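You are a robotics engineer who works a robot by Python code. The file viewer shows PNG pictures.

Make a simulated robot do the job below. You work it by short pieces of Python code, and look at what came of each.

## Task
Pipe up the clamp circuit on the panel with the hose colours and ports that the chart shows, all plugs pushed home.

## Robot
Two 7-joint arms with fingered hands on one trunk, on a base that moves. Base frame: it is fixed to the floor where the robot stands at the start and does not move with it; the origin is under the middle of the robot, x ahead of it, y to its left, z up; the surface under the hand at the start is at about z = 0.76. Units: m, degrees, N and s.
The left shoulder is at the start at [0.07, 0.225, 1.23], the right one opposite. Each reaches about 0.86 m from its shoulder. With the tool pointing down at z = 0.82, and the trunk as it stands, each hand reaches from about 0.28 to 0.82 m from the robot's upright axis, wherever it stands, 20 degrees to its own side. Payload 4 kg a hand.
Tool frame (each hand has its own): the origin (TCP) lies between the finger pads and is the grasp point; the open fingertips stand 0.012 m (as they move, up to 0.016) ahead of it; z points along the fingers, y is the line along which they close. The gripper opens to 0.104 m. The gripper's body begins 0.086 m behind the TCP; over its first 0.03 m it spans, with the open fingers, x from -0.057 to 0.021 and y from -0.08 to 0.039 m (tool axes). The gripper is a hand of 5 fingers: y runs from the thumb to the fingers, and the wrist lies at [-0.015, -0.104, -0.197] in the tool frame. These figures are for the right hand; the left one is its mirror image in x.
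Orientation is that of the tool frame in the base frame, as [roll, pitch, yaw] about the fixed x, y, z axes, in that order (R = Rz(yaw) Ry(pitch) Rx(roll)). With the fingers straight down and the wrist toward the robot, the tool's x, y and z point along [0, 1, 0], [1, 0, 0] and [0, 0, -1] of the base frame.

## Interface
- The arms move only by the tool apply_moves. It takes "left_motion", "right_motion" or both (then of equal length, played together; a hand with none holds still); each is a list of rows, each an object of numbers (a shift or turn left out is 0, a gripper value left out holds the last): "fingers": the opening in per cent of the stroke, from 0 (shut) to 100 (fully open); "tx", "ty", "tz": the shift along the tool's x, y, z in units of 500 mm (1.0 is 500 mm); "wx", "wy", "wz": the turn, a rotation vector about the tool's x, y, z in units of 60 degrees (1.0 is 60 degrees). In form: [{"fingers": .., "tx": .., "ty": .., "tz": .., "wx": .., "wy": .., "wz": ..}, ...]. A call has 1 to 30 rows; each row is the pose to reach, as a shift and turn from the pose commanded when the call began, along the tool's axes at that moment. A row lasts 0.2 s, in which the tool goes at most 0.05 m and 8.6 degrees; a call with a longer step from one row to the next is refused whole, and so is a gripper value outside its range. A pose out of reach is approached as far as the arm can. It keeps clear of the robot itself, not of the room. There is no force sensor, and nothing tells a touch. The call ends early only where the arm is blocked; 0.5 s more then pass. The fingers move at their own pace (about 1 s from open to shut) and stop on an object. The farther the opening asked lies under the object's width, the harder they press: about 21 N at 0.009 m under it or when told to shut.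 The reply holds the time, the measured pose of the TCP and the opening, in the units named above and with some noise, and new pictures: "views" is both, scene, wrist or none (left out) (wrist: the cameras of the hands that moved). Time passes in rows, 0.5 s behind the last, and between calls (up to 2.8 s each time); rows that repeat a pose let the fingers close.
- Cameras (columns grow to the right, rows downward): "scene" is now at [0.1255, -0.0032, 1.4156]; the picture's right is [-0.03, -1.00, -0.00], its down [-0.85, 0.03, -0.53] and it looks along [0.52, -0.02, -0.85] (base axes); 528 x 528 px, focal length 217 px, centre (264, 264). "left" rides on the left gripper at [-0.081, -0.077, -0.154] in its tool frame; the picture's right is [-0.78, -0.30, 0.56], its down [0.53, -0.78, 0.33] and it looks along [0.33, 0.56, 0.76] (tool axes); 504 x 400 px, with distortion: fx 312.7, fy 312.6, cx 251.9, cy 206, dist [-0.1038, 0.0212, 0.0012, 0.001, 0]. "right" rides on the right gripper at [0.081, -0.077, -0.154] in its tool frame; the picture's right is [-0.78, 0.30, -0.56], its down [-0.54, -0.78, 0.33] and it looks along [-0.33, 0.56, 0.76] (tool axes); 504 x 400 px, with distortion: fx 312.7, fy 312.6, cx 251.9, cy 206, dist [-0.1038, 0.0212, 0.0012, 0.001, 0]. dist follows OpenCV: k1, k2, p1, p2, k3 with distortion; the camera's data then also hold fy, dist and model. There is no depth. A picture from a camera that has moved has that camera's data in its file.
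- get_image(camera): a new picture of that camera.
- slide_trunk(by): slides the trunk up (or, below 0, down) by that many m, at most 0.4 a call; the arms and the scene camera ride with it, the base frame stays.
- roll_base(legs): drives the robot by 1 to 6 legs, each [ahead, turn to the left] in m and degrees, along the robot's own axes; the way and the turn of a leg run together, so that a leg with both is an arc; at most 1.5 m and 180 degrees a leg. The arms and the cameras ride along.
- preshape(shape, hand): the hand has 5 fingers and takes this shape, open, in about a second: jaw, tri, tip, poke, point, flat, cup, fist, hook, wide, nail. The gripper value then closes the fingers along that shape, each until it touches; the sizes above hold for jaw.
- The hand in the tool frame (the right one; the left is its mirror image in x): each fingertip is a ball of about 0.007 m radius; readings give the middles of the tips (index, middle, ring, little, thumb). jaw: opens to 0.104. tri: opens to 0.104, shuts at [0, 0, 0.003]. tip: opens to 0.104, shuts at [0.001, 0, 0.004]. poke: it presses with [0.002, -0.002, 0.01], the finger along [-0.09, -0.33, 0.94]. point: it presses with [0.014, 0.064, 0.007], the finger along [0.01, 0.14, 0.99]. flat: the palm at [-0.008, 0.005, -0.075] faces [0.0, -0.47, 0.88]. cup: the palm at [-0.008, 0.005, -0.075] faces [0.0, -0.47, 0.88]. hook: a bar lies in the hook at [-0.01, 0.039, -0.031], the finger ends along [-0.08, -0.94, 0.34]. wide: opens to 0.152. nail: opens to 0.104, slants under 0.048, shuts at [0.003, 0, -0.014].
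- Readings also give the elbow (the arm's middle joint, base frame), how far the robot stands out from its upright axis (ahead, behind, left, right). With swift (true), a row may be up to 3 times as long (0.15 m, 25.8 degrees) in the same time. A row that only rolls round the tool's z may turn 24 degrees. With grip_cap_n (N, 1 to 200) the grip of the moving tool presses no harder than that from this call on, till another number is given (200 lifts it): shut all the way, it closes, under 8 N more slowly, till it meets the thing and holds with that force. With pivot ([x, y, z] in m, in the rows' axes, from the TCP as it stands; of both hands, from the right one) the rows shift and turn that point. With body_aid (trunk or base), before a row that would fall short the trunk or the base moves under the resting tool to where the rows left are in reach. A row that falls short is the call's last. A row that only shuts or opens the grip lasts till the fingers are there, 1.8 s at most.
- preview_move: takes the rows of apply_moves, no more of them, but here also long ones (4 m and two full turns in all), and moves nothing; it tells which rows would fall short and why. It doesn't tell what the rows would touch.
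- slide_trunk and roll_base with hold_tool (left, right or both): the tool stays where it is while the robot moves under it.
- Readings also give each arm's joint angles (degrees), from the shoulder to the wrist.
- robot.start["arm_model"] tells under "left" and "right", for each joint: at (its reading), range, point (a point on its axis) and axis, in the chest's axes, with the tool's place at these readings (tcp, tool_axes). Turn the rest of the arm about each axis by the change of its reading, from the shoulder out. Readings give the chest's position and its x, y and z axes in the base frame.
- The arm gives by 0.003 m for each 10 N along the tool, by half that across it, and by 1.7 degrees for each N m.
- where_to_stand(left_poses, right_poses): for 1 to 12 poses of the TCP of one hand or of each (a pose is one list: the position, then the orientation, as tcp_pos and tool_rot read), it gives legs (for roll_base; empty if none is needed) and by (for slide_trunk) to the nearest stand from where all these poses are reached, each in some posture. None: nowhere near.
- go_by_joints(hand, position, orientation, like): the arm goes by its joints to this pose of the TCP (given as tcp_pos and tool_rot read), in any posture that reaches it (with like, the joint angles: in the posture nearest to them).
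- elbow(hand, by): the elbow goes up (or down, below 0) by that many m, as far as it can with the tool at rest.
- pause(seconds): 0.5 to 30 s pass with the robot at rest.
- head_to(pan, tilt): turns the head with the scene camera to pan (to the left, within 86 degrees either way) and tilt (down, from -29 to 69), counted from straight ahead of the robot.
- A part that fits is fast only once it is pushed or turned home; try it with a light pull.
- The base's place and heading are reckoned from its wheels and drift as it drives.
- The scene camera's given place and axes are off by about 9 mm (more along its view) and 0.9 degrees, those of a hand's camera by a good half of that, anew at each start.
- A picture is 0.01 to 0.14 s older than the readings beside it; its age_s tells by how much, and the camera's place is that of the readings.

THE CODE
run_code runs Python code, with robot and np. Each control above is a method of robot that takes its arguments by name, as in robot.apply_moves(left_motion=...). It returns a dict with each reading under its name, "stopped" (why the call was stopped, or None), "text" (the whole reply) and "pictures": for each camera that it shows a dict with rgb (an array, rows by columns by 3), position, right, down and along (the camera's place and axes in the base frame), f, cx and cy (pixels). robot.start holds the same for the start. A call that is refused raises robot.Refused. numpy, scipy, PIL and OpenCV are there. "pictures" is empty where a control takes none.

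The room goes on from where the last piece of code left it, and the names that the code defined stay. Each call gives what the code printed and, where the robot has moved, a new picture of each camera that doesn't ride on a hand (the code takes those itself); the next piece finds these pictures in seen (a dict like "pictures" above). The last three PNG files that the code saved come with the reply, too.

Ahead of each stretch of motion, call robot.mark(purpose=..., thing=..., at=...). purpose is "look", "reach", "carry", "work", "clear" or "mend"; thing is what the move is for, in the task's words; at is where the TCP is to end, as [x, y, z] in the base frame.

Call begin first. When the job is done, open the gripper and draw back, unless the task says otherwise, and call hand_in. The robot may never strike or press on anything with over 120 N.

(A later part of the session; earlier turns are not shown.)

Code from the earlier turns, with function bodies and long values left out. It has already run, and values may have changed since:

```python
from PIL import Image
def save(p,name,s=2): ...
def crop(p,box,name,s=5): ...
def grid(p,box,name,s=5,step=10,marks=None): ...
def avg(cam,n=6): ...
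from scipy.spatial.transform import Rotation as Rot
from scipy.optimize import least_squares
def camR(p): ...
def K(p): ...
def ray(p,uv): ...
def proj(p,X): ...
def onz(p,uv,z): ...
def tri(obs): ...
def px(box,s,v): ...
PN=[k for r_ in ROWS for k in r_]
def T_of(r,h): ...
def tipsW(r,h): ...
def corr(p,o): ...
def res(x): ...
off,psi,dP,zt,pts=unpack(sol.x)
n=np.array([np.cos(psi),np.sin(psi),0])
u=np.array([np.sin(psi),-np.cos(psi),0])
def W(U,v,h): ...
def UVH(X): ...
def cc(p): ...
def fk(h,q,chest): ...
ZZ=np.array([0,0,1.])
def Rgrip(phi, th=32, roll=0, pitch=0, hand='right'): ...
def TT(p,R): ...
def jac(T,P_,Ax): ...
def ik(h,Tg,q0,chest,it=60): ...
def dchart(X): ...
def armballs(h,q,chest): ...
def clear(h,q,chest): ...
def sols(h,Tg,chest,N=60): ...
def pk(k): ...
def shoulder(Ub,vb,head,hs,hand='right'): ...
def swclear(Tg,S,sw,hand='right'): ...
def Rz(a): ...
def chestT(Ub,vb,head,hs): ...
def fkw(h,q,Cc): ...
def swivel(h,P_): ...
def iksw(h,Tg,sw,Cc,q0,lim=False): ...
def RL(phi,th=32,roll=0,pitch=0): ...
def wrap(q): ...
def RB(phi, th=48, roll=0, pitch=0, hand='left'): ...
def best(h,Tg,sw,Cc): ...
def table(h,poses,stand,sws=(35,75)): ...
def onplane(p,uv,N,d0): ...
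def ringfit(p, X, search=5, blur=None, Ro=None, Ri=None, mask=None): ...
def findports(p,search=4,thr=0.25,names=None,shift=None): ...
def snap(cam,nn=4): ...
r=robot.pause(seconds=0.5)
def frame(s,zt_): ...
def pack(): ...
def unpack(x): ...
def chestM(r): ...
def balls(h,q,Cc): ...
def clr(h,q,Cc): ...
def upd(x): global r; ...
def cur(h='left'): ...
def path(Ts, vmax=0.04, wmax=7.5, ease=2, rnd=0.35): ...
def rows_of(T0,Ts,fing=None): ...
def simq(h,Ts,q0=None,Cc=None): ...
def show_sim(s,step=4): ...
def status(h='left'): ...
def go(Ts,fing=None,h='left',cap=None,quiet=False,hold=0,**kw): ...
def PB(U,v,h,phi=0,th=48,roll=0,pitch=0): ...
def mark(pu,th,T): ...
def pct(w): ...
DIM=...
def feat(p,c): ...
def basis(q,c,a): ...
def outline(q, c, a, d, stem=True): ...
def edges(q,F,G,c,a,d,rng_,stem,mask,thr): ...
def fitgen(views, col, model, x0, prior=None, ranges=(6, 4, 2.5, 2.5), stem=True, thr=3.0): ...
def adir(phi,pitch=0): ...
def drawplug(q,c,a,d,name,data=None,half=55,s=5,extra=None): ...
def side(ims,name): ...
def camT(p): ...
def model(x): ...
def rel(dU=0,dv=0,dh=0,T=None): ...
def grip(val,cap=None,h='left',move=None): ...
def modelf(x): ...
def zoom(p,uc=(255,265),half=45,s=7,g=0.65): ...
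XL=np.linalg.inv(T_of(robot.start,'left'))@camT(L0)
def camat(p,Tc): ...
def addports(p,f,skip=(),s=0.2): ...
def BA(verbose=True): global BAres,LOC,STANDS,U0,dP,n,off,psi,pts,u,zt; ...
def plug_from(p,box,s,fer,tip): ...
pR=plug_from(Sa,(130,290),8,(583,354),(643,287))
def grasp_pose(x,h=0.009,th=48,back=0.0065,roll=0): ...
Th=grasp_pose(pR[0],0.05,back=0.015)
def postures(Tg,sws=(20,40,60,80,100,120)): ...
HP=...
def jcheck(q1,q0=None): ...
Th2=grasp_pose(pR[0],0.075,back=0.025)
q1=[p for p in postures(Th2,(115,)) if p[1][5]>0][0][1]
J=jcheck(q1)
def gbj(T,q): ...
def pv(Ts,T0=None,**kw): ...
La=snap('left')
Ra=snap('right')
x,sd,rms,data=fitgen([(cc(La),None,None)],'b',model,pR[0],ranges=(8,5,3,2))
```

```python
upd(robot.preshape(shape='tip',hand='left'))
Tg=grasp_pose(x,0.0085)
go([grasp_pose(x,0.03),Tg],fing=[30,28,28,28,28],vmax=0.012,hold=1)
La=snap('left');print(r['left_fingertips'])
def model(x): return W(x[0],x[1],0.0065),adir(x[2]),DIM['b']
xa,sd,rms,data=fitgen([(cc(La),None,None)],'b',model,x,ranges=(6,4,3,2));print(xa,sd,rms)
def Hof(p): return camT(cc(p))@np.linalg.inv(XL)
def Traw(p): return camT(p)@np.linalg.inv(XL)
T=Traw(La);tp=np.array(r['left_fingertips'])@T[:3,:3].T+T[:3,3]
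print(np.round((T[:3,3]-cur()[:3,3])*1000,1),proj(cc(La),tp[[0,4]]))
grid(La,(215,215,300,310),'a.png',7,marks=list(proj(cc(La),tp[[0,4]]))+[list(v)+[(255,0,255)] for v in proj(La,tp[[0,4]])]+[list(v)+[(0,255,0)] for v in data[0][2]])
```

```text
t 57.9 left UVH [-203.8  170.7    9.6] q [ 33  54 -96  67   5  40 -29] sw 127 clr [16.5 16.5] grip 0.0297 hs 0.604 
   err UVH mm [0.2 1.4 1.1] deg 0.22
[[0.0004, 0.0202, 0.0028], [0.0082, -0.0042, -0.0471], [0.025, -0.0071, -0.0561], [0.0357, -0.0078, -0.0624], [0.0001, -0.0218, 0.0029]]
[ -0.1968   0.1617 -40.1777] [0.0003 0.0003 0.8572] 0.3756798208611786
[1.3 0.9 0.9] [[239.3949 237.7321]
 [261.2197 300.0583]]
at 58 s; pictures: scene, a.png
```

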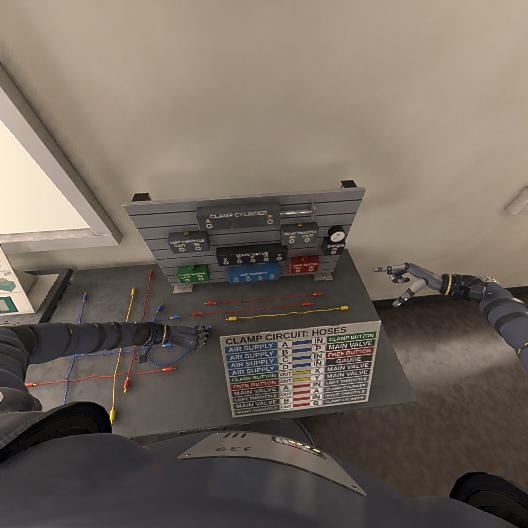

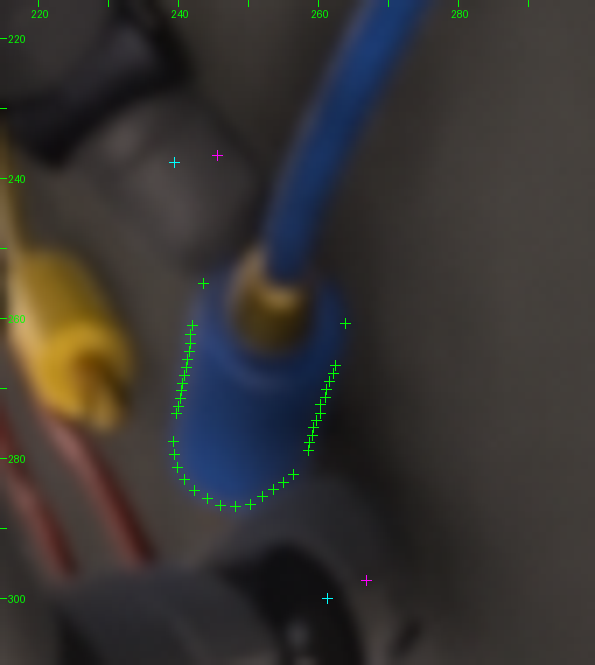

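```python
def close(cap,dh=-0.001,nrow=5):
    T=rel(dh=dh);upd(robot.apply_moves(left_motion=rows_of(cur(),[T]*nrow,0),grip_cap_n=cap));status();print(r['left_fingertips'][0],r['left_fingertips'][4])
close(12)
Lb_=snap('left')
mark('carry','blue hose plug to AIR SUPPLY D',PB(0.072,0.019,0.087))
go([rel(0.01,-0.01,0.05)],vmax=0.015);print(r['left_fingertips'][0],r['left_fingertips'][4])
Lc=snap('left');Ra=snap('right')
side([zoom(La,s=4,g=0.7),zoom(Lb_,s=4,g=0.7),zoom(Lc,s=4,g=0.7),zoom(Ra,proj(cc(Ra),cur()[:3,3]),half=30,s=6)],'a.png')
```

```text
t 59.8 left UVH [-203.2  171.1    9.6] q [ 33  54 -96  67   5  40 -29] sw 127 clr [16.5 16.6] grip 0.0056 hs 0.604 
[-0.0015, 0.0106, 0.0038] [-0.0008, -0.011, 0.0028]
t 61.4 left UVH [-194.8  159.9   56.8] q [ 39  60 -98  79   2  34 -24] sw 124 clr [14.6 15.5] grip 0.0058 hs 0.604 
   err UVH mm [-1.6 -1.2 -2.8] deg 0.14
[-0.0008, 0.0126, 0.0048] [-0.0008, -0.011, 0.0028]
at 61 s; pictures: scene, a.png
```

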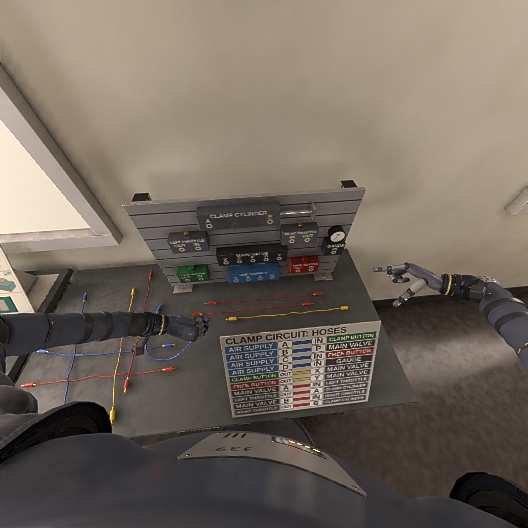

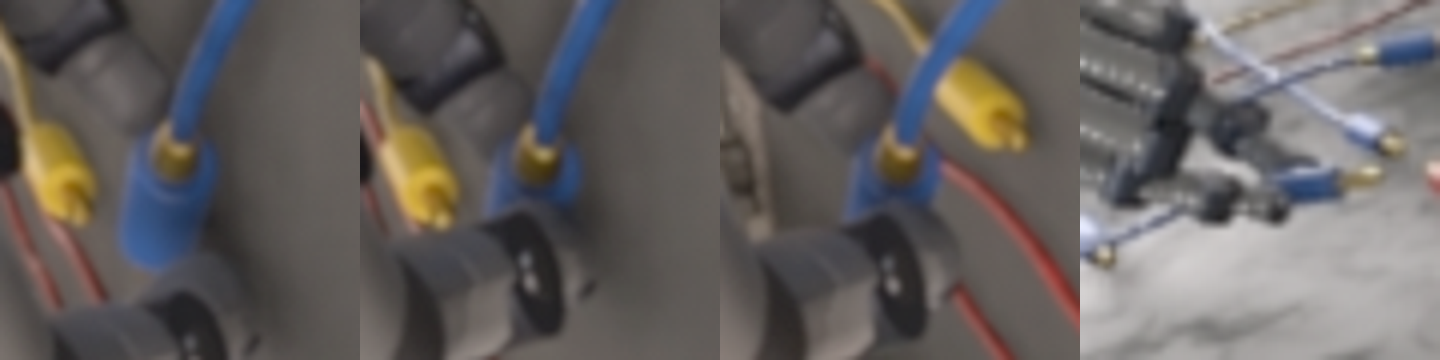

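```python
wp=[PB(-0.08,0.11,0.13,-12,48,-5),PB(0.072,0.066,0.087,0,48,-10)]
s=simq('left',path([cur()]+wp,vmax=0.03));show_sim(s,4);print(pv(wp,vmax=0.03))
if min(x[2][0] for x in s)>0.025:
    go(wp,vmax=0.03);print(r['left_fingertips'][0],r['left_fingertips'][4])
    La=snap('left');Ra=snap('right')
    side([Image.fromarray(La['rgb']),zoom(La,s=4,g=0.7,half=50),zoom(Ra,proj(cc(Ra),cur()[:3,3]+0.02*n),half=40,s=5)],'a.png')
```

```text
0 [ 39  60 -97  80   3  31 -23] True [14.  15.3] sw 122
   4 [ 31  57 -79  99  12  -5 -26] True [ 8.7 14.2] sw 95
   8 [ 27  35 -68  94   5 -29 -24] True [ 2.9 12. ] sw 64
   12 [ 29  18 -66  78  -2 -36 -21] True [ 0.3 10.1] sw 49
(True, 'every row is in reach', 13)
at 61 s; pictures: scene
```

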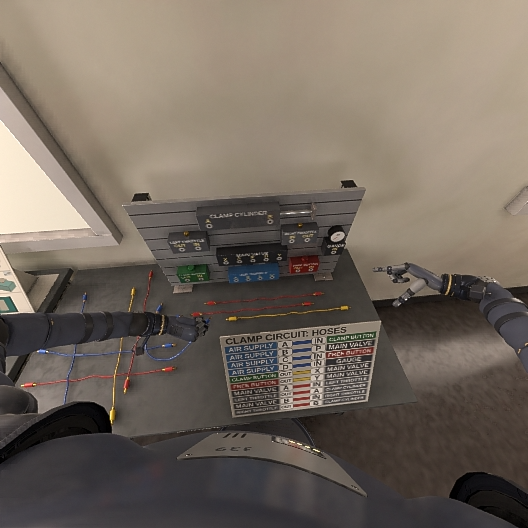

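```python
wp=[PB(-0.07,0.075,0.125,-3,48,0)]
s=simq('left',path([cur()]+wp,vmax=0.03));show_sim(s,10)
go(wp,vmax=0.03);print(r['left_fingertips'][0],r['left_fingertips'][4])
s=simq('left',path([cur(),PB(0.072,0.058,0.087,0,48,-10)],vmax=0.03));show_sim(s,10)
La=snap('left');Ra=snap('right')
side([Image.fromarray(La['rgb']),zoom(La,s=4,g=0.7,half=50),zoom(Ra,proj(cc(Ra),cur()[:3,3]+0.02*n),half=40,s=5)],'a.png')
```

```text
0 [ 39  60 -97  80   3  32 -24] True [14.2 15.2] sw 122
   7 [ 19  44 -57  97  12 -18 -28] True [ 6.8 10.8] sw 69
t 63.5 left UVH [-69.8  73.5 127.7] q [ 19  44 -56  97  13 -18 -28] sw 69 clr [ 6.8 10.7] grip 0.0067 hs 0.602 
   err UVH mm [ 0.2 -1.5  2.7] deg 0.18
[-0.001, 0.0107, 0.0039] [-0.0008, -0.011, 0.0028]
   0 [ 19  43 -56  97  12 -20 -29] True [ 6.2 10.6] sw 67
   6 [ 26  16 -58  77   0 -35 -31] True [-0.2  9.3] sw 42
at 63 s; pictures: scene, a.png
```

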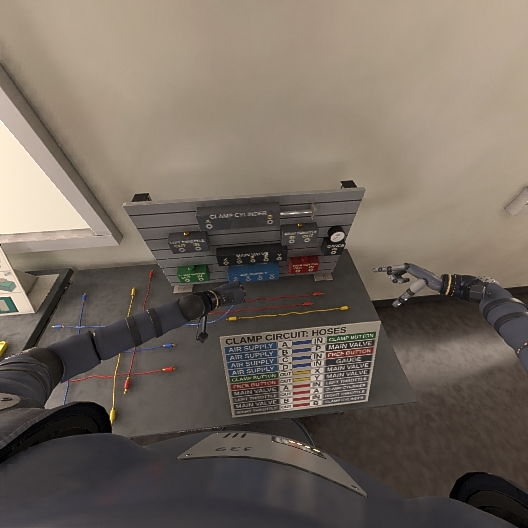

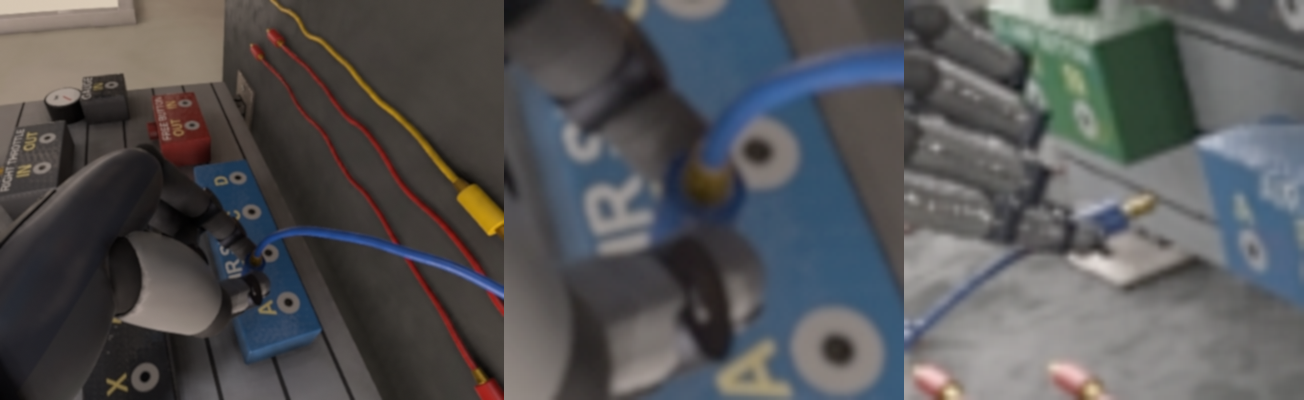

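```python
def q_at(sw,T=None):
    q,ok=iksw('left',cur() if T is None else T,sw,chestM(r),r['left_joint angles']);return q
def elbow_to(sw):
    Cc=chestM(r);q=q_at(sw);dz=fkw('left',q,Cc)[1][3][2]-fkw('left',r['left_joint angles'],Cc)[1][3][2]
    upd(robot.elbow(hand='left',by=float(dz)));status()
Ts=PB(0.072,0.062,0.087,0,48,-10)
for sw in [90,105,115]:
    q=q_at(sw);s=simq('left',path([cur(),Ts,rel(dv=-0.04,T=Ts)]),q0=q);print(sw,np.round(q),np.round(s[-1][0]),np.round(np.min([x[2] for x in s],0)*100,1),round(s[-1][3]))
elbow_to(110)
s=simq('left',path([cur(),Ts]));print(np.round(np.min([x[2] for x in s],0)*100,1))
if min(x[2][0] for x in s)>0.025:
    go([Ts],vmax=0.03);print(r['left_fingertips'][0],r['left_fingertips'][4])
    La=snap('left');Ra=snap('right')
    side([Image.fromarray(La['rgb']),zoom(La,s=4,g=0.7,half=50),zoom(Ra,proj(cc(Ra),cur()[:3,3]+0.03*n),half=40,s=5)],'a.png')
```

```text
90 [ 39.  49. -86.  98. -21. -20.  21.] [ 52.  19. -97.  70.  -1. -31.  10.] [3.8 5.7] 84
105 [  56.   48. -108.   98.  -36.  -26.   48.] [  63.   15. -118.   70.   -5.  -31.   34.] [4.2 5.7] 105
115 [  66.   45. -122.   98.  -41.  -31.   61.] [  68.   12. -128.   70.   -7.  -32.   46.] [4.2 5.7] 116
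t 65.4 left UVH [-69.2  73.8 127.2] q [  61   47 -116   98  -40  -28   55] sw 110 clr [ 7.  10.7] grip 0.0071 hs 0.601 
[4.2 9.7]
t 67.3 left UVH [71.2 61.9 86.6] q [  65   15 -123   77   -7  -39   39] sw 107 clr [4.3 9.8] grip 0.0031 hs 0.604 
   err UVH mm [-0.8 -0.1 -0.4] deg 0.36
[-0.0009, 0.012, 0.0055] [-0.0008, -0.011, 0.0028]
at 71 s; pictures: scene, a.png
```

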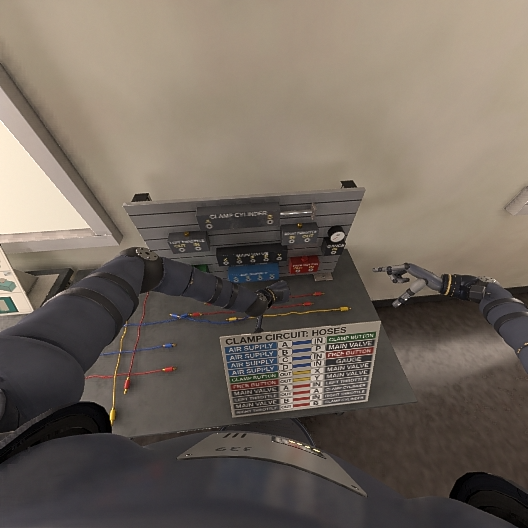

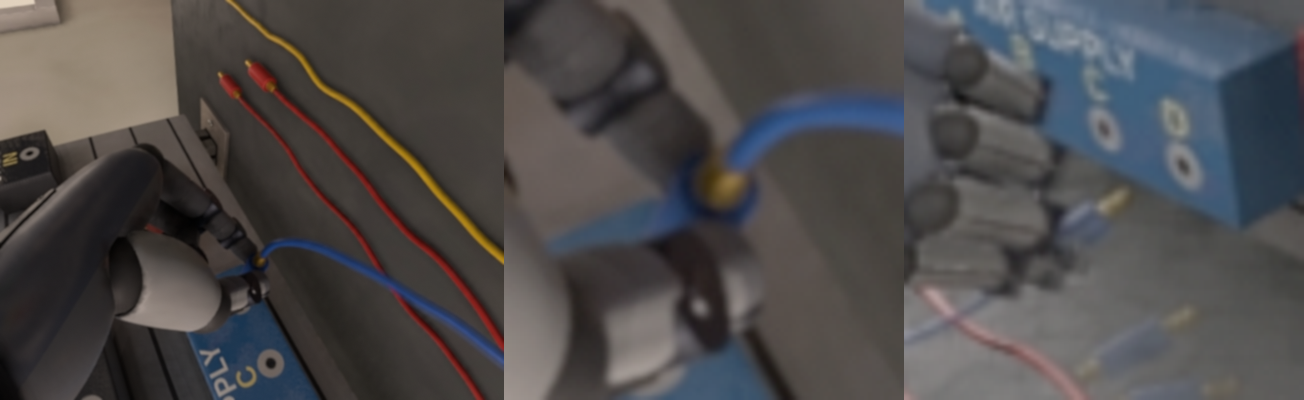

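```python
Sa=snap('scene');Ra=snap('right');La=snap('left')
grid(Sa,(140,285,300,345),'a.png',7)
side([zoom(Ra,(130,220),half=125,s=2,g=0.8),Image.fromarray(La['rgb'])],'b.png')
```

```text
at 79 s; pictures: a.png, b.png
```

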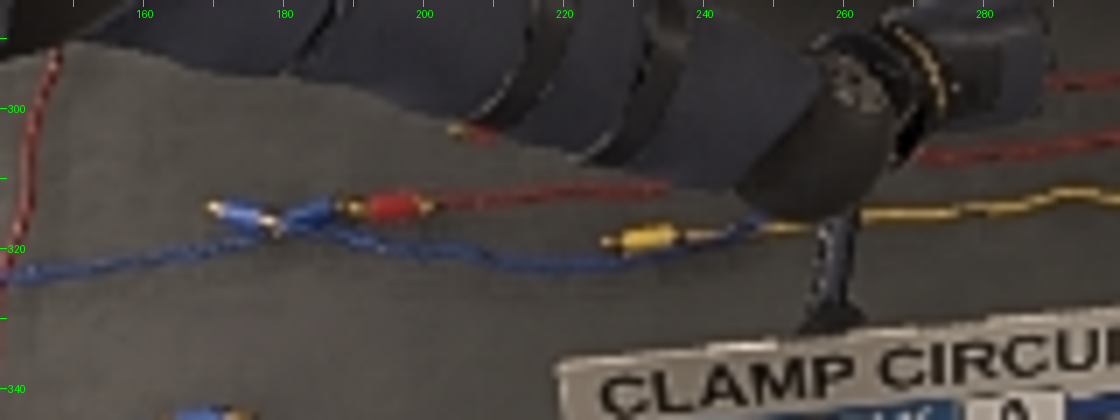

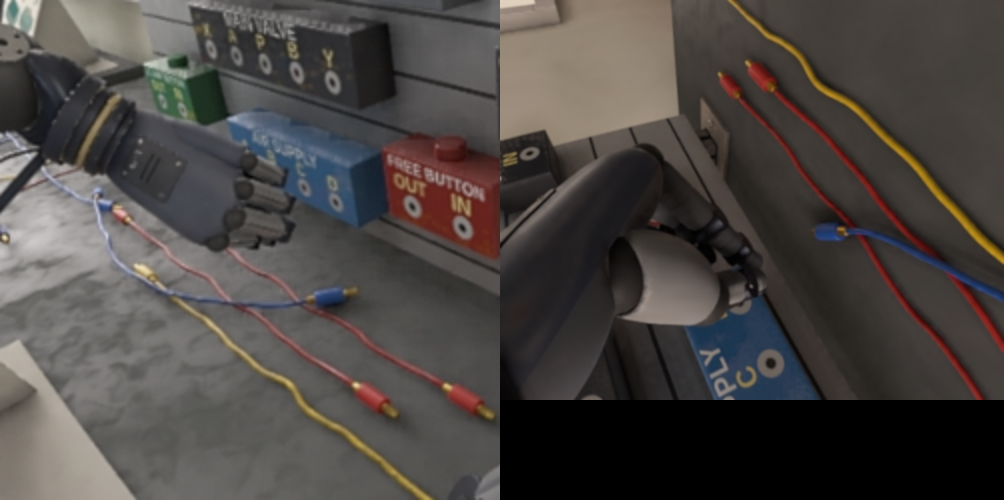

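```python
ALL=[]
def snap(cam,nn=1):
    p=avg(cam,nn);p['cam']=cam;p['t']=r['time'];ALL.append(p);return p
T=Traw(La);Ti=np.linalg.inv(T)
def totool(X): return X@Ti[:3,:3].T+Ti[:3,3]
gp=[[x_,0.02,z_] for x_ in (0,0.02,0.04) for z_ in (0,-0.02,-0.04)]
tp=np.array(gp)@T[:3,:3].T+T[:3,3]
grid(Ra,(100,150,200,260),'a.png',7,marks=list(proj(cc(Ra),tp))+[list(v)+[(255,0,255)] for v in proj(cc(Ra),tipsW(r,'left'))])
x,sd,rms,data=fitgen([(cc(Ra),None,None)],'b',model,list(UVH(onz(cc(Ra),(169.5,243.5),zt+0.0065))[:2])+[-35],ranges=(3,2,2));print(x,sd,rms)
x2,sd,rms,data=fitgen([(cc(La),None,None)],'b',model,x,ranges=(4,3,2));print(x2,sd,rms)
for uv in [(135,235),(152,245),(175,255),(195,270)]: print(UVH(onz(cc(Ra),uv,zt+0.0025)))
for uv in [(322,188),(345,214),(355,232),(370,258)]: print('L',UVH(onz(cc(La),uv,zt+0.0025)))
print(r['time'])
```

```text
[  0.0829   0.0323 -32.9547] [0.0002 0.0002 1.5446] 0.24059579353294214
[  0.08     0.0338 -34.0567] [0.0001 0.0002 0.6773] 0.3512292664242902
[0.0044 0.0557 0.0025]
[0.0581 0.0536 0.0025]
[0.1152 0.0451 0.0025]
[0.1721 0.0491 0.0025]
L [0.1064 0.0544 0.0025]
L [0.0787 0.0561 0.0025]
L [0.0648 0.0521 0.0025]
L [0.045  0.0472 0.0025]
67.3
at 79 s; pictures: a.png
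```

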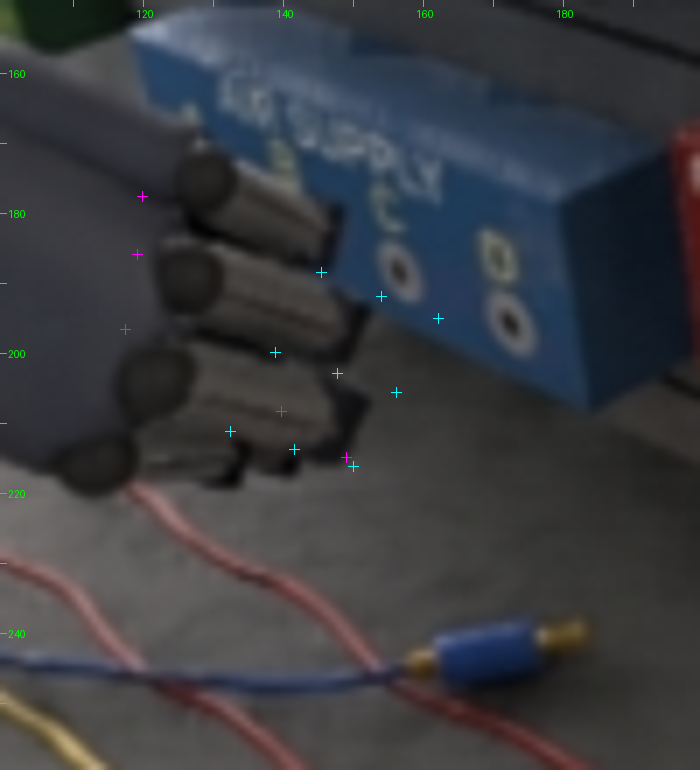

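```python
def go(Ts,fing=None,h='left',cap=None,quiet=False,hold=0,views=False,**kw):
    global LP,RP,SP
    T0=cur(h);rows=path([T0]+list(Ts),**kw);rows+=[rows[-1]]*hold;ex={} if cap is None else dict(grip_cap_n=cap)
    if fing is not None and not hasattr(fing,'__len__'): fing=[fing]*len(rows)
    elif fing is not None: fing=list(np.interp(np.linspace(0,1,len(rows)),np.linspace(0,1,len(fing)),fing))
    for i in range(0,len(rows),30):
        m=rows_of(T0,rows[i:i+30],None if fing is None else fing[i:i+30]);a={h+'_motion':m}
        if views and i+30>=len(rows): a['views']='wrist'
        upd(robot.apply_moves(**a,**ex));T0=rows[min(i+29,len(rows)-1)]
        if r['stopped']: break
    if views and h in r['pictures']:
        LP=dict(r['pictures'][h],cam=h,t=r['time']);ALL.append(LP)
        RP=snap('right')
    D=np.linalg.inv(Ts[-1])@cur(h);e=cur(h)[:3,3]-Ts[-1][:3,3]
    if not quiet: status(h);print('   err UVH mm',np.round(np.array([e@u,-e@n,e[2]])*1000,1),'deg %.2f'%np.degrees(Rot.from_matrix(D[:3,:3]).magnitude()),'tips',np.round(np.array(r[h+'_fingertips'])[[0,4]].ravel()*1000,1))
    return not r['stopped']
xg=np.array([0.0815,0.033,-33.5])
Tg=grasp_pose(xg,0.008,back=0.005);Th=grasp_pose(xg,0.028,back=0.005)
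s=simq('left',path([cur(),Th,Tg,PB(0.072,0.05,0.087,0,48,-10)]));show_sim(s,3)
mark('mend','blue hose plug',Tg)
if min(x[2][0] for x in s)>0.025 and all(x[1] for x in s):
    go([Th],fing=pct(0.022),views=True,vmax=0.02)
    x2,sd,rms,data=fitgen([(cc(LP),None,None)],'b',model,xg,ranges=(5,3,2));print(x2,sd,rms)
    side([drawplug(cc(LP),*model(x2),None,data[0],half=50,s=4),zoom(RP,(160,235),half=40,s=5)],'a.png')
```

```text
0 [  64   16 -122   76  -10  -36   40] True [4.9 9.5] sw 107
   3 [ 48  21 -96  61 -51   0  48] True [7.  6.4] sw 87
   6 [ 41  19 -84  56 -63   6  50] True [6.2 5.9] sw 76
   9 [  70   11 -134   74  -12  -35   55] True [6.1 8.3] sw 121
   10 [  71   10 -135   75   -7  -38   53] True [5.7 8.5] sw 121
t 81.1 left UVH [78.5 37.6 26.4] q [ 38  13 -66  38 -50  32  16] sw 62 clr [6.5 3.9] grip 0.0221 hs 0.604 
   err UVH mm [-0.2  0.5 -1.6] deg 0.21 tips [ -0.2  18.3   3.3   0.3 -19.1   3.1]
[  0.0737   0.0352 -33.7736] [0.0003 0.0002 0.7192] 0.6382995919548499
at 81 s; pictures: scene, a.png
```

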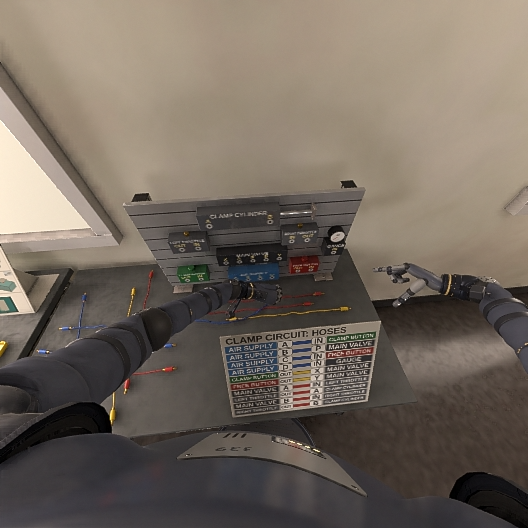

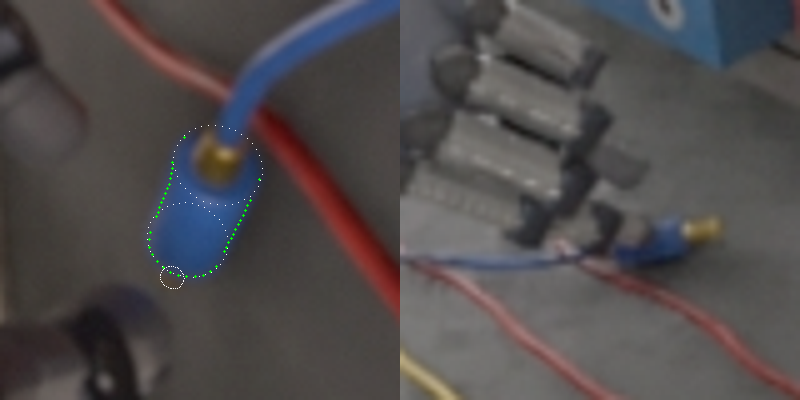

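```python
LIB6=r'''
def pnp(p,names=None,search=4,thr=0.2,sp=0.0015,sa=0.003,verbose=False,base=None):
    q0=cc(p) if base is None else base;f={}
    for k in (names or PN):
        if k in USED: continue
        g=ringfit(q0,pts[k],search)
        if g is not None and g[1]<thr: f[k]=g
    if not f:
        if verbose: print('no ports')
        return q0
    X=np.array([pts[k] for k in f]);uv=np.array([v[0] for v in f.values()]);s=np.array([0.15*(1+4*v[1]) for v in f.values()])[:,None]
    sol=least_squares(lambda o:np.r_[((proj(corr(q0,o),X)-uv)/s).ravel(),o[:3]/sp,o[3:]/sa],np.zeros(6),loss='soft_l1',x_scale=0.001)
    q=corr(q0,sol.x);q['f_']=f
    if verbose: print('pnp',p['cam'],list(f),'shift mm',np.round(sol.x[:3]*1000,1),'deg',np.round(np.degrees(sol.x[3:]),2),'rms %.2f'%np.sqrt(((proj(q,X)-uv)**2).mean()))
    return q
def withcam(q,p): o=dict(q);o['rgb']=p['rgb'];return o
'''
exec(LIB6);USED=set()
QR=pnp(RP,verbose=True);QL=pnp(LP,verbose=True)
def model5(x): return W(x[0],x[1],x[3]),adir(x[2],x[4]),DIM['b']
x5,sd,rms,data=fitgen([(QL,None,None),(QR,None,None)],'b',model5,[0.077,0.034,-34,0.0065,0],ranges=(5,3,2,2),prior=lambda x:[(x[3]-0.0065)/0.002,x[4]/3]);print(x5,sd,rms)
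side([drawplug(QL,*model5(x5),None,data[0],half=40,s=5),drawplug(QR,*model5(x5),None,data[1],half=20,s=10),Image.fromarray(LP['rgb'])],'a.png')
print(UVH(cur()[:3,3]),UVH(Traw(LP)[:3,3]))
```

```text
pnp right ['CB', 'LO', 'LI', 'RI', 'RO', 'G', 'MX', 'MA', 'MP', 'MB', 'MY', 'SA', 'SB', 'SC', 'SD', 'FO', 'FI'] shift mm [-0.1  0.1  0.1] deg [-0.03 -0.05 -0.  ] rms 0.06
no ports
[  0.081    0.0308 -29.8022   0.0034   3.2541] [0.0002 0.0001 0.7502 0.0001 0.7062] 0.4457175120919139
[0.0785 0.0376 0.0264] [0.0762 0.0369 0.0271]
at 81 s; pictures: a.png
```

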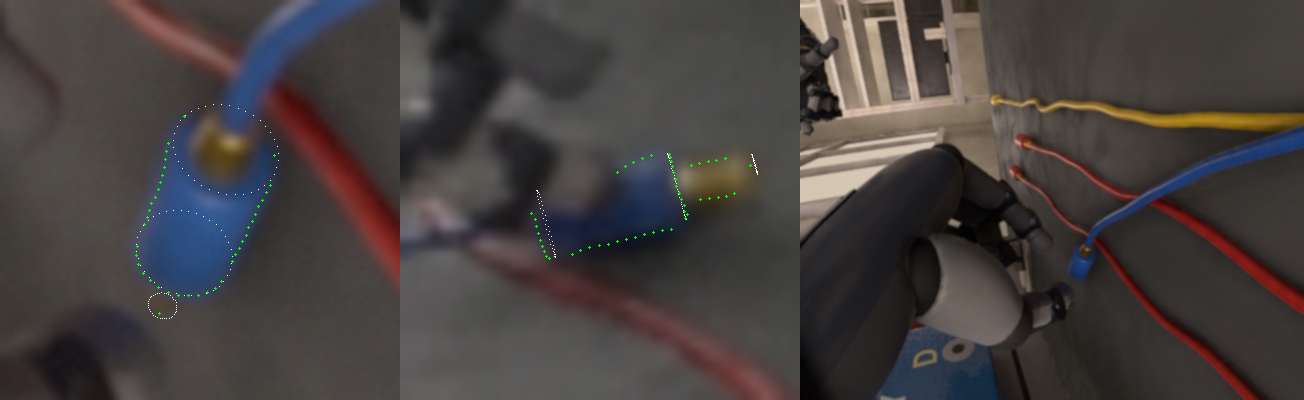

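```python
xg=np.array([0.0825,0.0315,-32])
Tg=grasp_pose(xg,0.004,back=0.0046)
go([Tg],fing=pct(0.022),views=True,vmax=0.008,hold=1)
QL=pnp(LP,verbose=True);QR=withcam(QR,RP)
T=Traw(LP);tp=np.array(r['left_fingertips'])@T[:3,:3].T+T[:3,3];print(np.round(UVH(tp[[0,4]])*1000,1))
x5,sd,rms,data=fitgen([(QL,None,None),(QR,None,None)],'b',model5,x5,ranges=(5,3,2,2),prior=lambda x:[(x[3]-0.005)/0.002,x[4]/2]);print(x5,sd,rms)
side([drawplug(QL,*model5(x5),None,data[0],half=45,s=6,extra=tp),drawplug(QR,*model5(x5),None,data[1],half=27,s=10,extra=tp)],'a.png')
```

```text
t 82.8 left UVH [81.8 35.3  7.4] q [ 38   6 -61  26 -47  36   7] sw 56 clr [4.4 3.7] grip 0.0201 hs 0.603 
   err UVH mm [ 1.7 -0.1  3.4] deg 0.46 tips [  0.1  17.4   3.9   1.4 -18.4   3.8]
pnp left ['SD'] shift mm [ 0.1 -1.4  0.6] deg [0.05 0.01 0.01] rms 0.01
[[96.7 40.5  6.2]
 [66.8 20.9  7. ]]
[  0.083    0.0299 -36.1138   0.0049  -1.0192] [0.0003 0.0003 0.9742 0.0001 0.6107] 0.6179481353911566
at 83 s; pictures: scene, a.png
```

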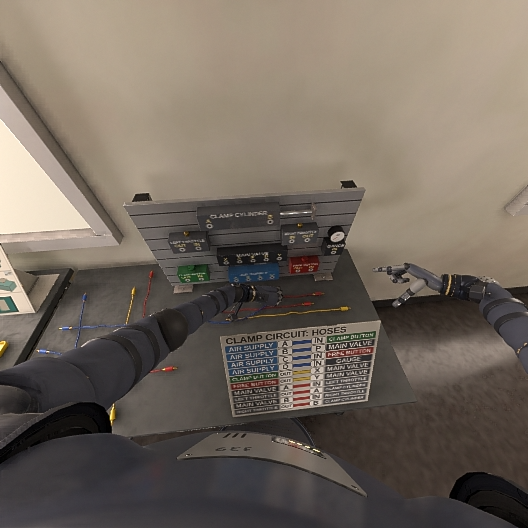

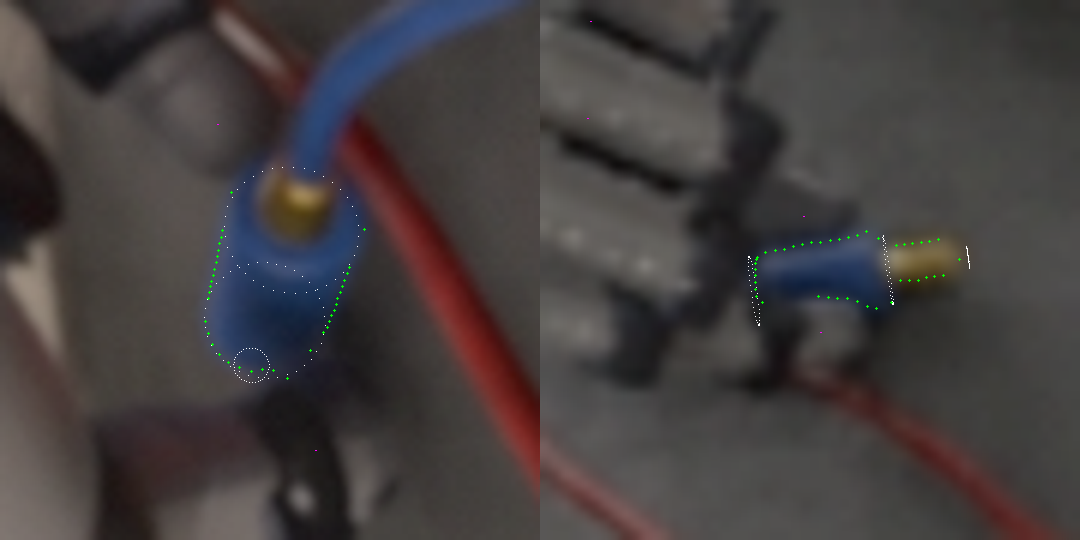

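```python
Lpre=LP
T=rel(dh=0.0024);upd(robot.apply_moves(left_motion=rows_of(cur(),[T]*6,0),grip_cap_n=5,views='wrist'));status();print(r['left_fingertips'][0],r['left_fingertips'][4])
Lcl=dict(r['pictures']['left'],cam='left',t=r['time']);ALL.append(Lcl)
side([zoom(Lpre,s=5,g=0.7),zoom(Lcl,s=5,g=0.7)],'a.png')
Ts=PB(0.072,0.05,0.088,0,48,-10)
s=simq('left',path([cur(),rel(-0.003,0.006,0.025),Ts],vmax=0.02));show_sim(s,3)
```

```text
t 84.6 left UVH [83.3 35.1  8.5] q [ 38   7 -61  27 -48  35   8] sw 57 clr [4.4 3.8] grip 0.0049 hs 0.604 
[-0.0002, 0.012, 0.0046] [0.0008, -0.0112, 0.0033]
   0 [ 37   9 -63  31 -48  33  11] True [4.9 3.9] sw 58
   3 [ 50  21 -99  62 -54  -3  55] True [7.2 6.3] sw 90
   6 [  70   12 -133   74  -11  -35   52] True [6.  8.4] sw 119
   7 [  71   11 -133   75   -7  -37   51] True [5.7 8.5] sw 119
at 85 s; pictures: scene, a.png
```

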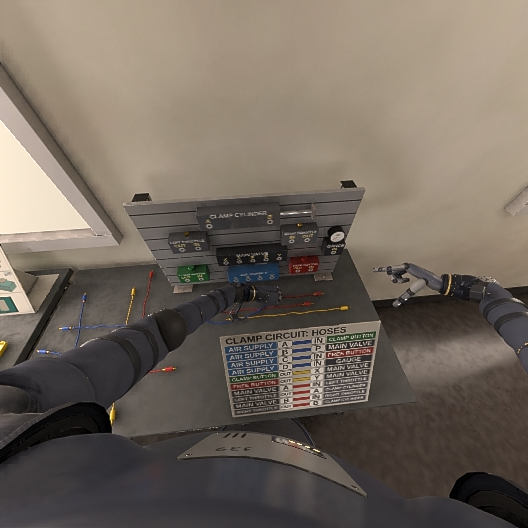

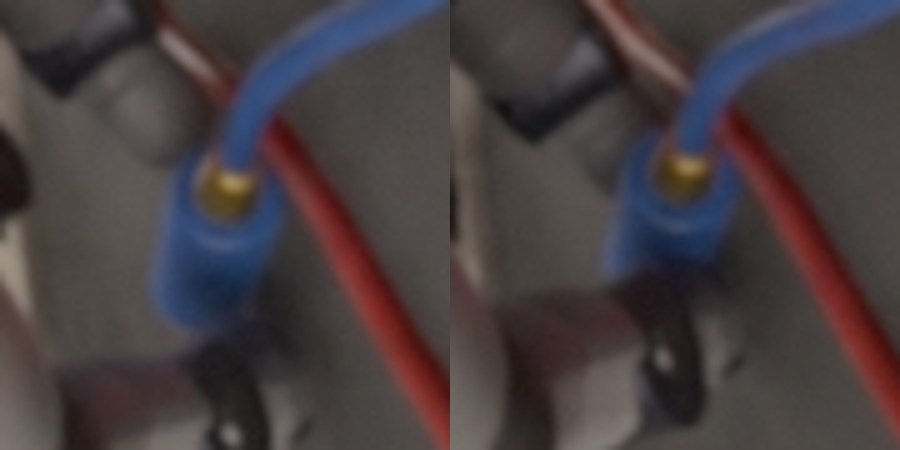

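```python
LIB7=r'''
_outline=outline if '_outline' not in globals() else _outline
def outline(q,c,a,d,stem=True):
    P3,O3,kind=_outline(q,c,a,d,stem);s=(P3-c)@a
    if q['cam']=='right' and 'smin' in d: k=s>=d['smin'];return P3[k],O3[k],kind[k]
    return P3,O3,kind
def ferrule(p,uv0=(256,258),rad=11):
    I=p['rgb'].astype(float);G=(I[...,0]+I[...,1])/2-I[...,2];G=np.clip(G,0,None)/(I.max(2)+25);Y,X=np.mgrid[:400,:504];c=np.array(uv0,float)
    for i in range(4):
        m=np.hypot(X-c[0],Y-c[1])<(rad if i else rad+5);w=np.clip((G-0.08)/0.2,0,1)*m
        if w.sum()<5: return None
        c=np.array([(w*X).sum(),(w*Y).sum()])/w.sum()
    return c,w.sum()
def modelT(col,smin=0.004):
    d=dict(DIM[col],smin=smin);L=d['Lb']/2+d['Ls']
    def m(x): a=adir(x[3],x[4]);return W(x[0],x[1],x[2])-a*L,a,d
    return m
def Hand(q): return camT(q)@np.linalg.inv(XL@TT(off['left'][:3],Rot.from_rotvec(off['left'][3:]).as_matrix()))
'''
exec(LIB7)
mark('carry','blue hose plug to AIR SUPPLY D',PB(0.072,0.018,0.087))
go([rel(-0.003,0.007,0.025),Ts],vmax=0.025,views=True)
QL=pnp(LP,verbose=True);QR=pnp(RP,verbose=True);H=Hand(QL)
print([ferrule(p) for p in (Lpre,Lcl,LP)],np.round(UVH(H[:3,3])*1000,1))
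mT=modelT('b');t0=UVH(H[:3,3])+[0,-0.032,-0.004];x0=np.r_[t0,0,0]
xt,sd,rms,data=fitgen([(QR,None,None)],'b',mT,x0,ranges=(4,3,2,2),prior=lambda x:[(x[0]-t0[0])/0.0005,x[3]/1,x[4]/5]);print(xt,sd,rms)
side([drawplug(QL,*mT(xt),None,None,half=45,s=5,extra=pts['SD']),drawplug(QR,*mT(xt),None,data[0],half=28,s=8,extra=pts['SD'])],'a.png')
```

```text
t 86.8 left UVH [70.5 48.3 87. ] q [  66   14 -124   75   -6  -37   40] sw 109 clr [5.5 8.6] grip 0.0038 hs 0.604 
   err UVH mm [-1.5 -1.7 -1. ] deg 0.86 tips [ -0.9  11.9   5.2  -0.5 -11.8   2.5]
pnp left ['G', 'SC'] shift mm [ 0.3 -1.   1.1] deg [ 0.04 -0.02 -0.17] rms 0.02
pnp right ['LO', 'LI', 'RI', 'RO', 'G', 'MX', 'MA', 'MP', 'MB', 'MY', 'FO', 'FI'] shift mm [-1.  -0.1 -0.3] deg [-0.03 -0.01  0.01] rms 0.04
[(array([260.2335, 255.3915]), np.float64(137.81101717758648)), (array([259.2663, 252.7408]), np.float64(97.78929996893872)), (array([258.6933, 256.7828]), np.float64(89.72196871207281))] [70.5 49.2 86.9]
[ 0.0705  0.0198  0.0838 -0.1058  4.8574] [0.0005 0.0005 0.0008 0.9934 2.9813] 0.3830125316738402
at 87 s; pictures: scene, a.png
```

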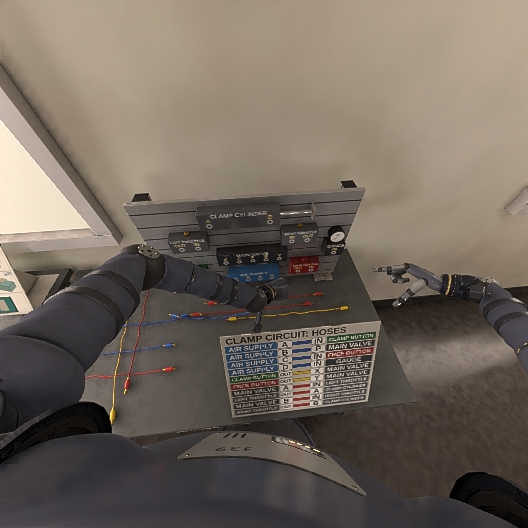

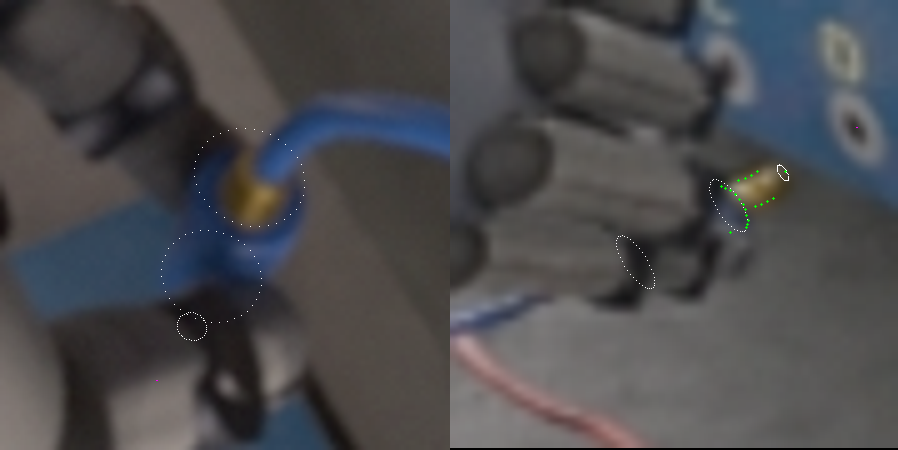

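```python
def gz(p,box,s=7,g=0.6,marks=None):
    q=dict(p);q['rgb']=np.clip(255*(p['rgb']/255.)**g,0,255).astype(np.uint8);grid(q,box,'t.png',s,marks=marks);return Image.open('t.png').copy()
LPa=snap('left',4)
side([gz(Lcl,(215,215,290,310)),gz(LPa,(215,215,290,310))],'a.png')
```

```text
at 87 s; pictures: t.png, a.png
```

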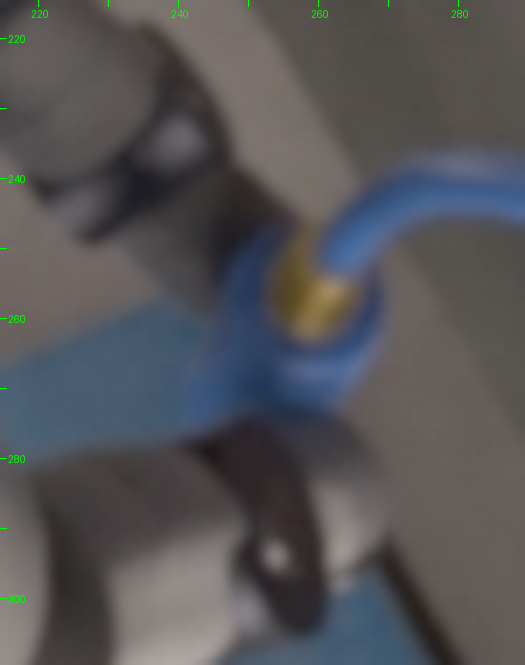

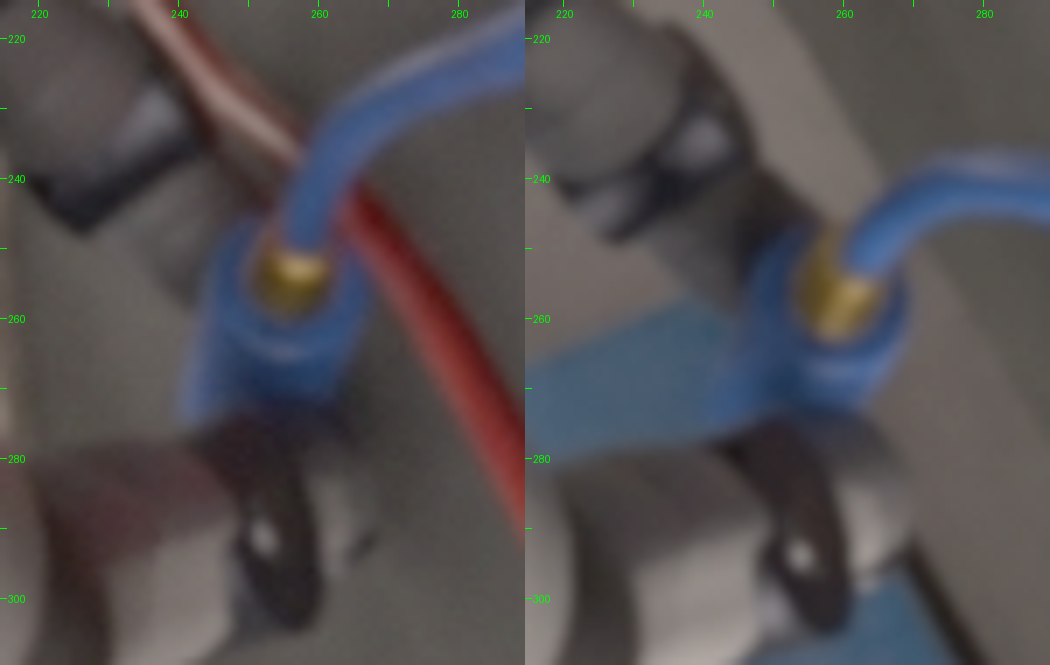

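```python
def about(T,tip,dphi,dpitch,newtip):
    Rm=Rot.from_rotvec(ZZ*np.radians(dphi)).as_matrix()@Rot.from_rotvec(u*np.radians(dpitch)).as_matrix()
    return TT(newtip+Rm@(T[:3,3]-tip),Rm@T[:3,:3])
tip=W(0.0723,0.0209,0.0849)
T=about(cur(),tip+(cur()[:3,3]-H[:3,3]),3,-6,pts['SD']-n*0.003+(cur()[:3,3]-H[:3,3])-ZZ*0.0003)
print(UVH(T[:3,3]))
go([T],views=True,vmax=0.012,ease=1)
QL=pnp(LP,verbose=True);QR=pnp(RP,verbose=True);H=Hand(QL);print(np.round(UVH(H[:3,3])*1000,1))
RPa=snap('right',3)
c=proj(QR,pts['SD']);b=(int(c[0])-32,int(c[1])-22,int(c[0])+16,int(c[1])+26)
side([gz(LP,(215,215,290,310),s=5),gz(RPa,b,s=10,g=0.8,marks=list(proj(QR,[pts['SD']-n*d_ for d_ in (0,0.003,0.018)])))],'a.png')
```

```text
[0.0717 0.0301 0.0915]
t 88.0 left UVH [72.3 30.7 90.6] q [  69   13 -125   71    6  -31   37] sw 113 clr [7.4 5.9] grip 0.0034 hs 0.604 
   err UVH mm [ 0.6  0.6 -0.8] deg 0.27 tips [ -0.9  11.9   5.2  -0.5 -11.8   2.5]
pnp left ['SC', 'FI'] shift mm [-0.3 -1.2  0. ] deg [ 0.06 -0.02  0.01] rms 0.01
pnp right ['LO', 'LI', 'RI', 'RO', 'G', 'MX', 'MA', 'MP', 'MB', 'MY', 'FO', 'FI'] shift mm [-1.  -0.3 -0.2] deg [-0.04 -0.01  0.01] rms 0.04
[72.5 30.6 91.4]
at 88 s; pictures: scene, t.png, a.png
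```

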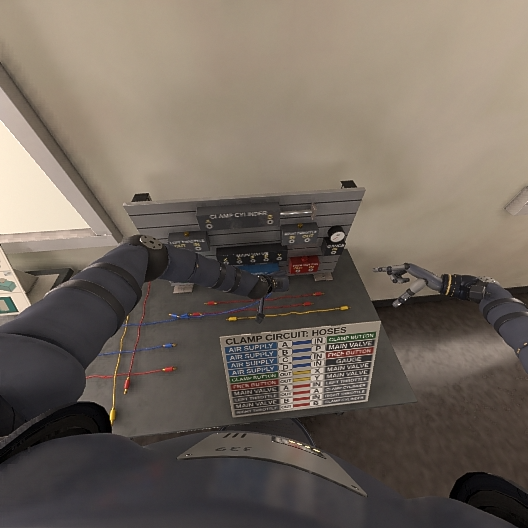

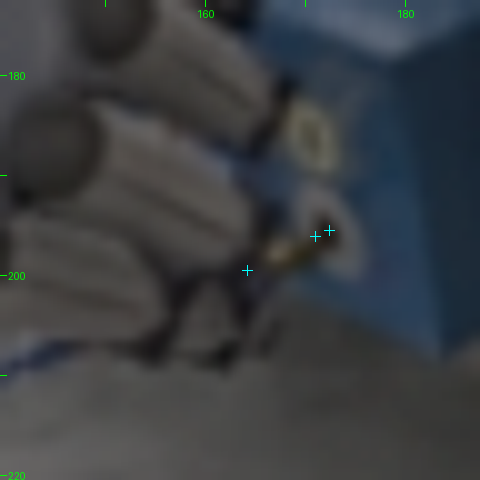

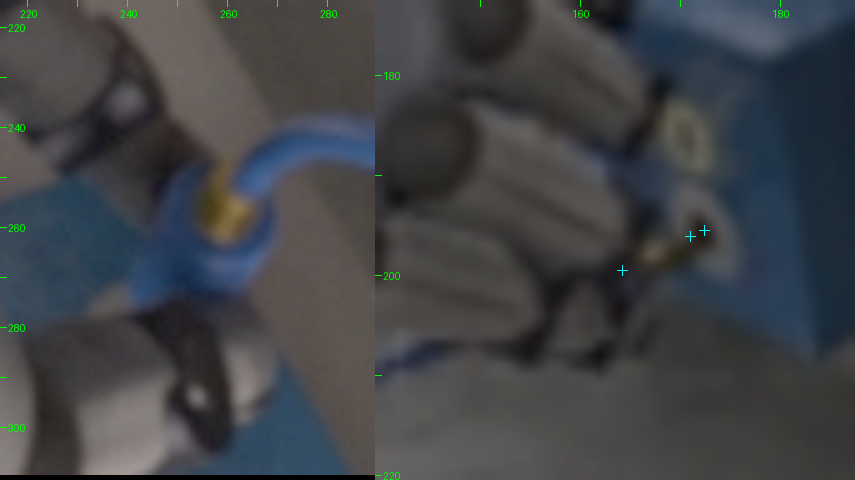

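```python
def look2(k,prev=None):
    c=proj(QR,pts[k]);b=(int(c[0])-32,int(c[1])-22,int(c[0])+16,int(c[1])+26)
    ims=[gz(LP,(215,215,290,310),s=5),gz(RP,b,s=10,g=0.8,marks=list(proj(QR,[pts[k]-n*d_ for d_ in (0,0.0148)])))]
    if prev is not None: ims=[gz(prev,(215,215,290,310),s=5)]+ims
    side(ims,'a.png');import os;os.remove('t.png')
mark('work','push plug into AIR SUPPLY D',rel(dv=-0.018))
prev=LP
go([rel(dv=-0.010,dh=0.0005)],views=True,vmax=0.005,ease=0)
QL=pnp(LP,verbose=True);H=Hand(QL);print(np.round(UVH(H[:3,3])*1000,1))
look2('SD',prev)
```

```text
t 89.4 left UVH [70.1 23.6 91.1] q [  68   13 -123   69    8  -29   33] sw 111 clr [8.1 5.1] grip 0.0034 hs 0.603 
   err UVH mm [-2.2  2.9  0. ] deg 0.14 tips [ -0.9  11.9   5.2  -1.4 -11.1   2.9]
pnp left ['SC', 'FI'] shift mm [ 0.1 -1.4 -0.6] deg [ 0.06 -0.05 -0.07] rms 0.01
[72.8 23.3 91.8]
at 90 s; pictures: scene, a.png
```

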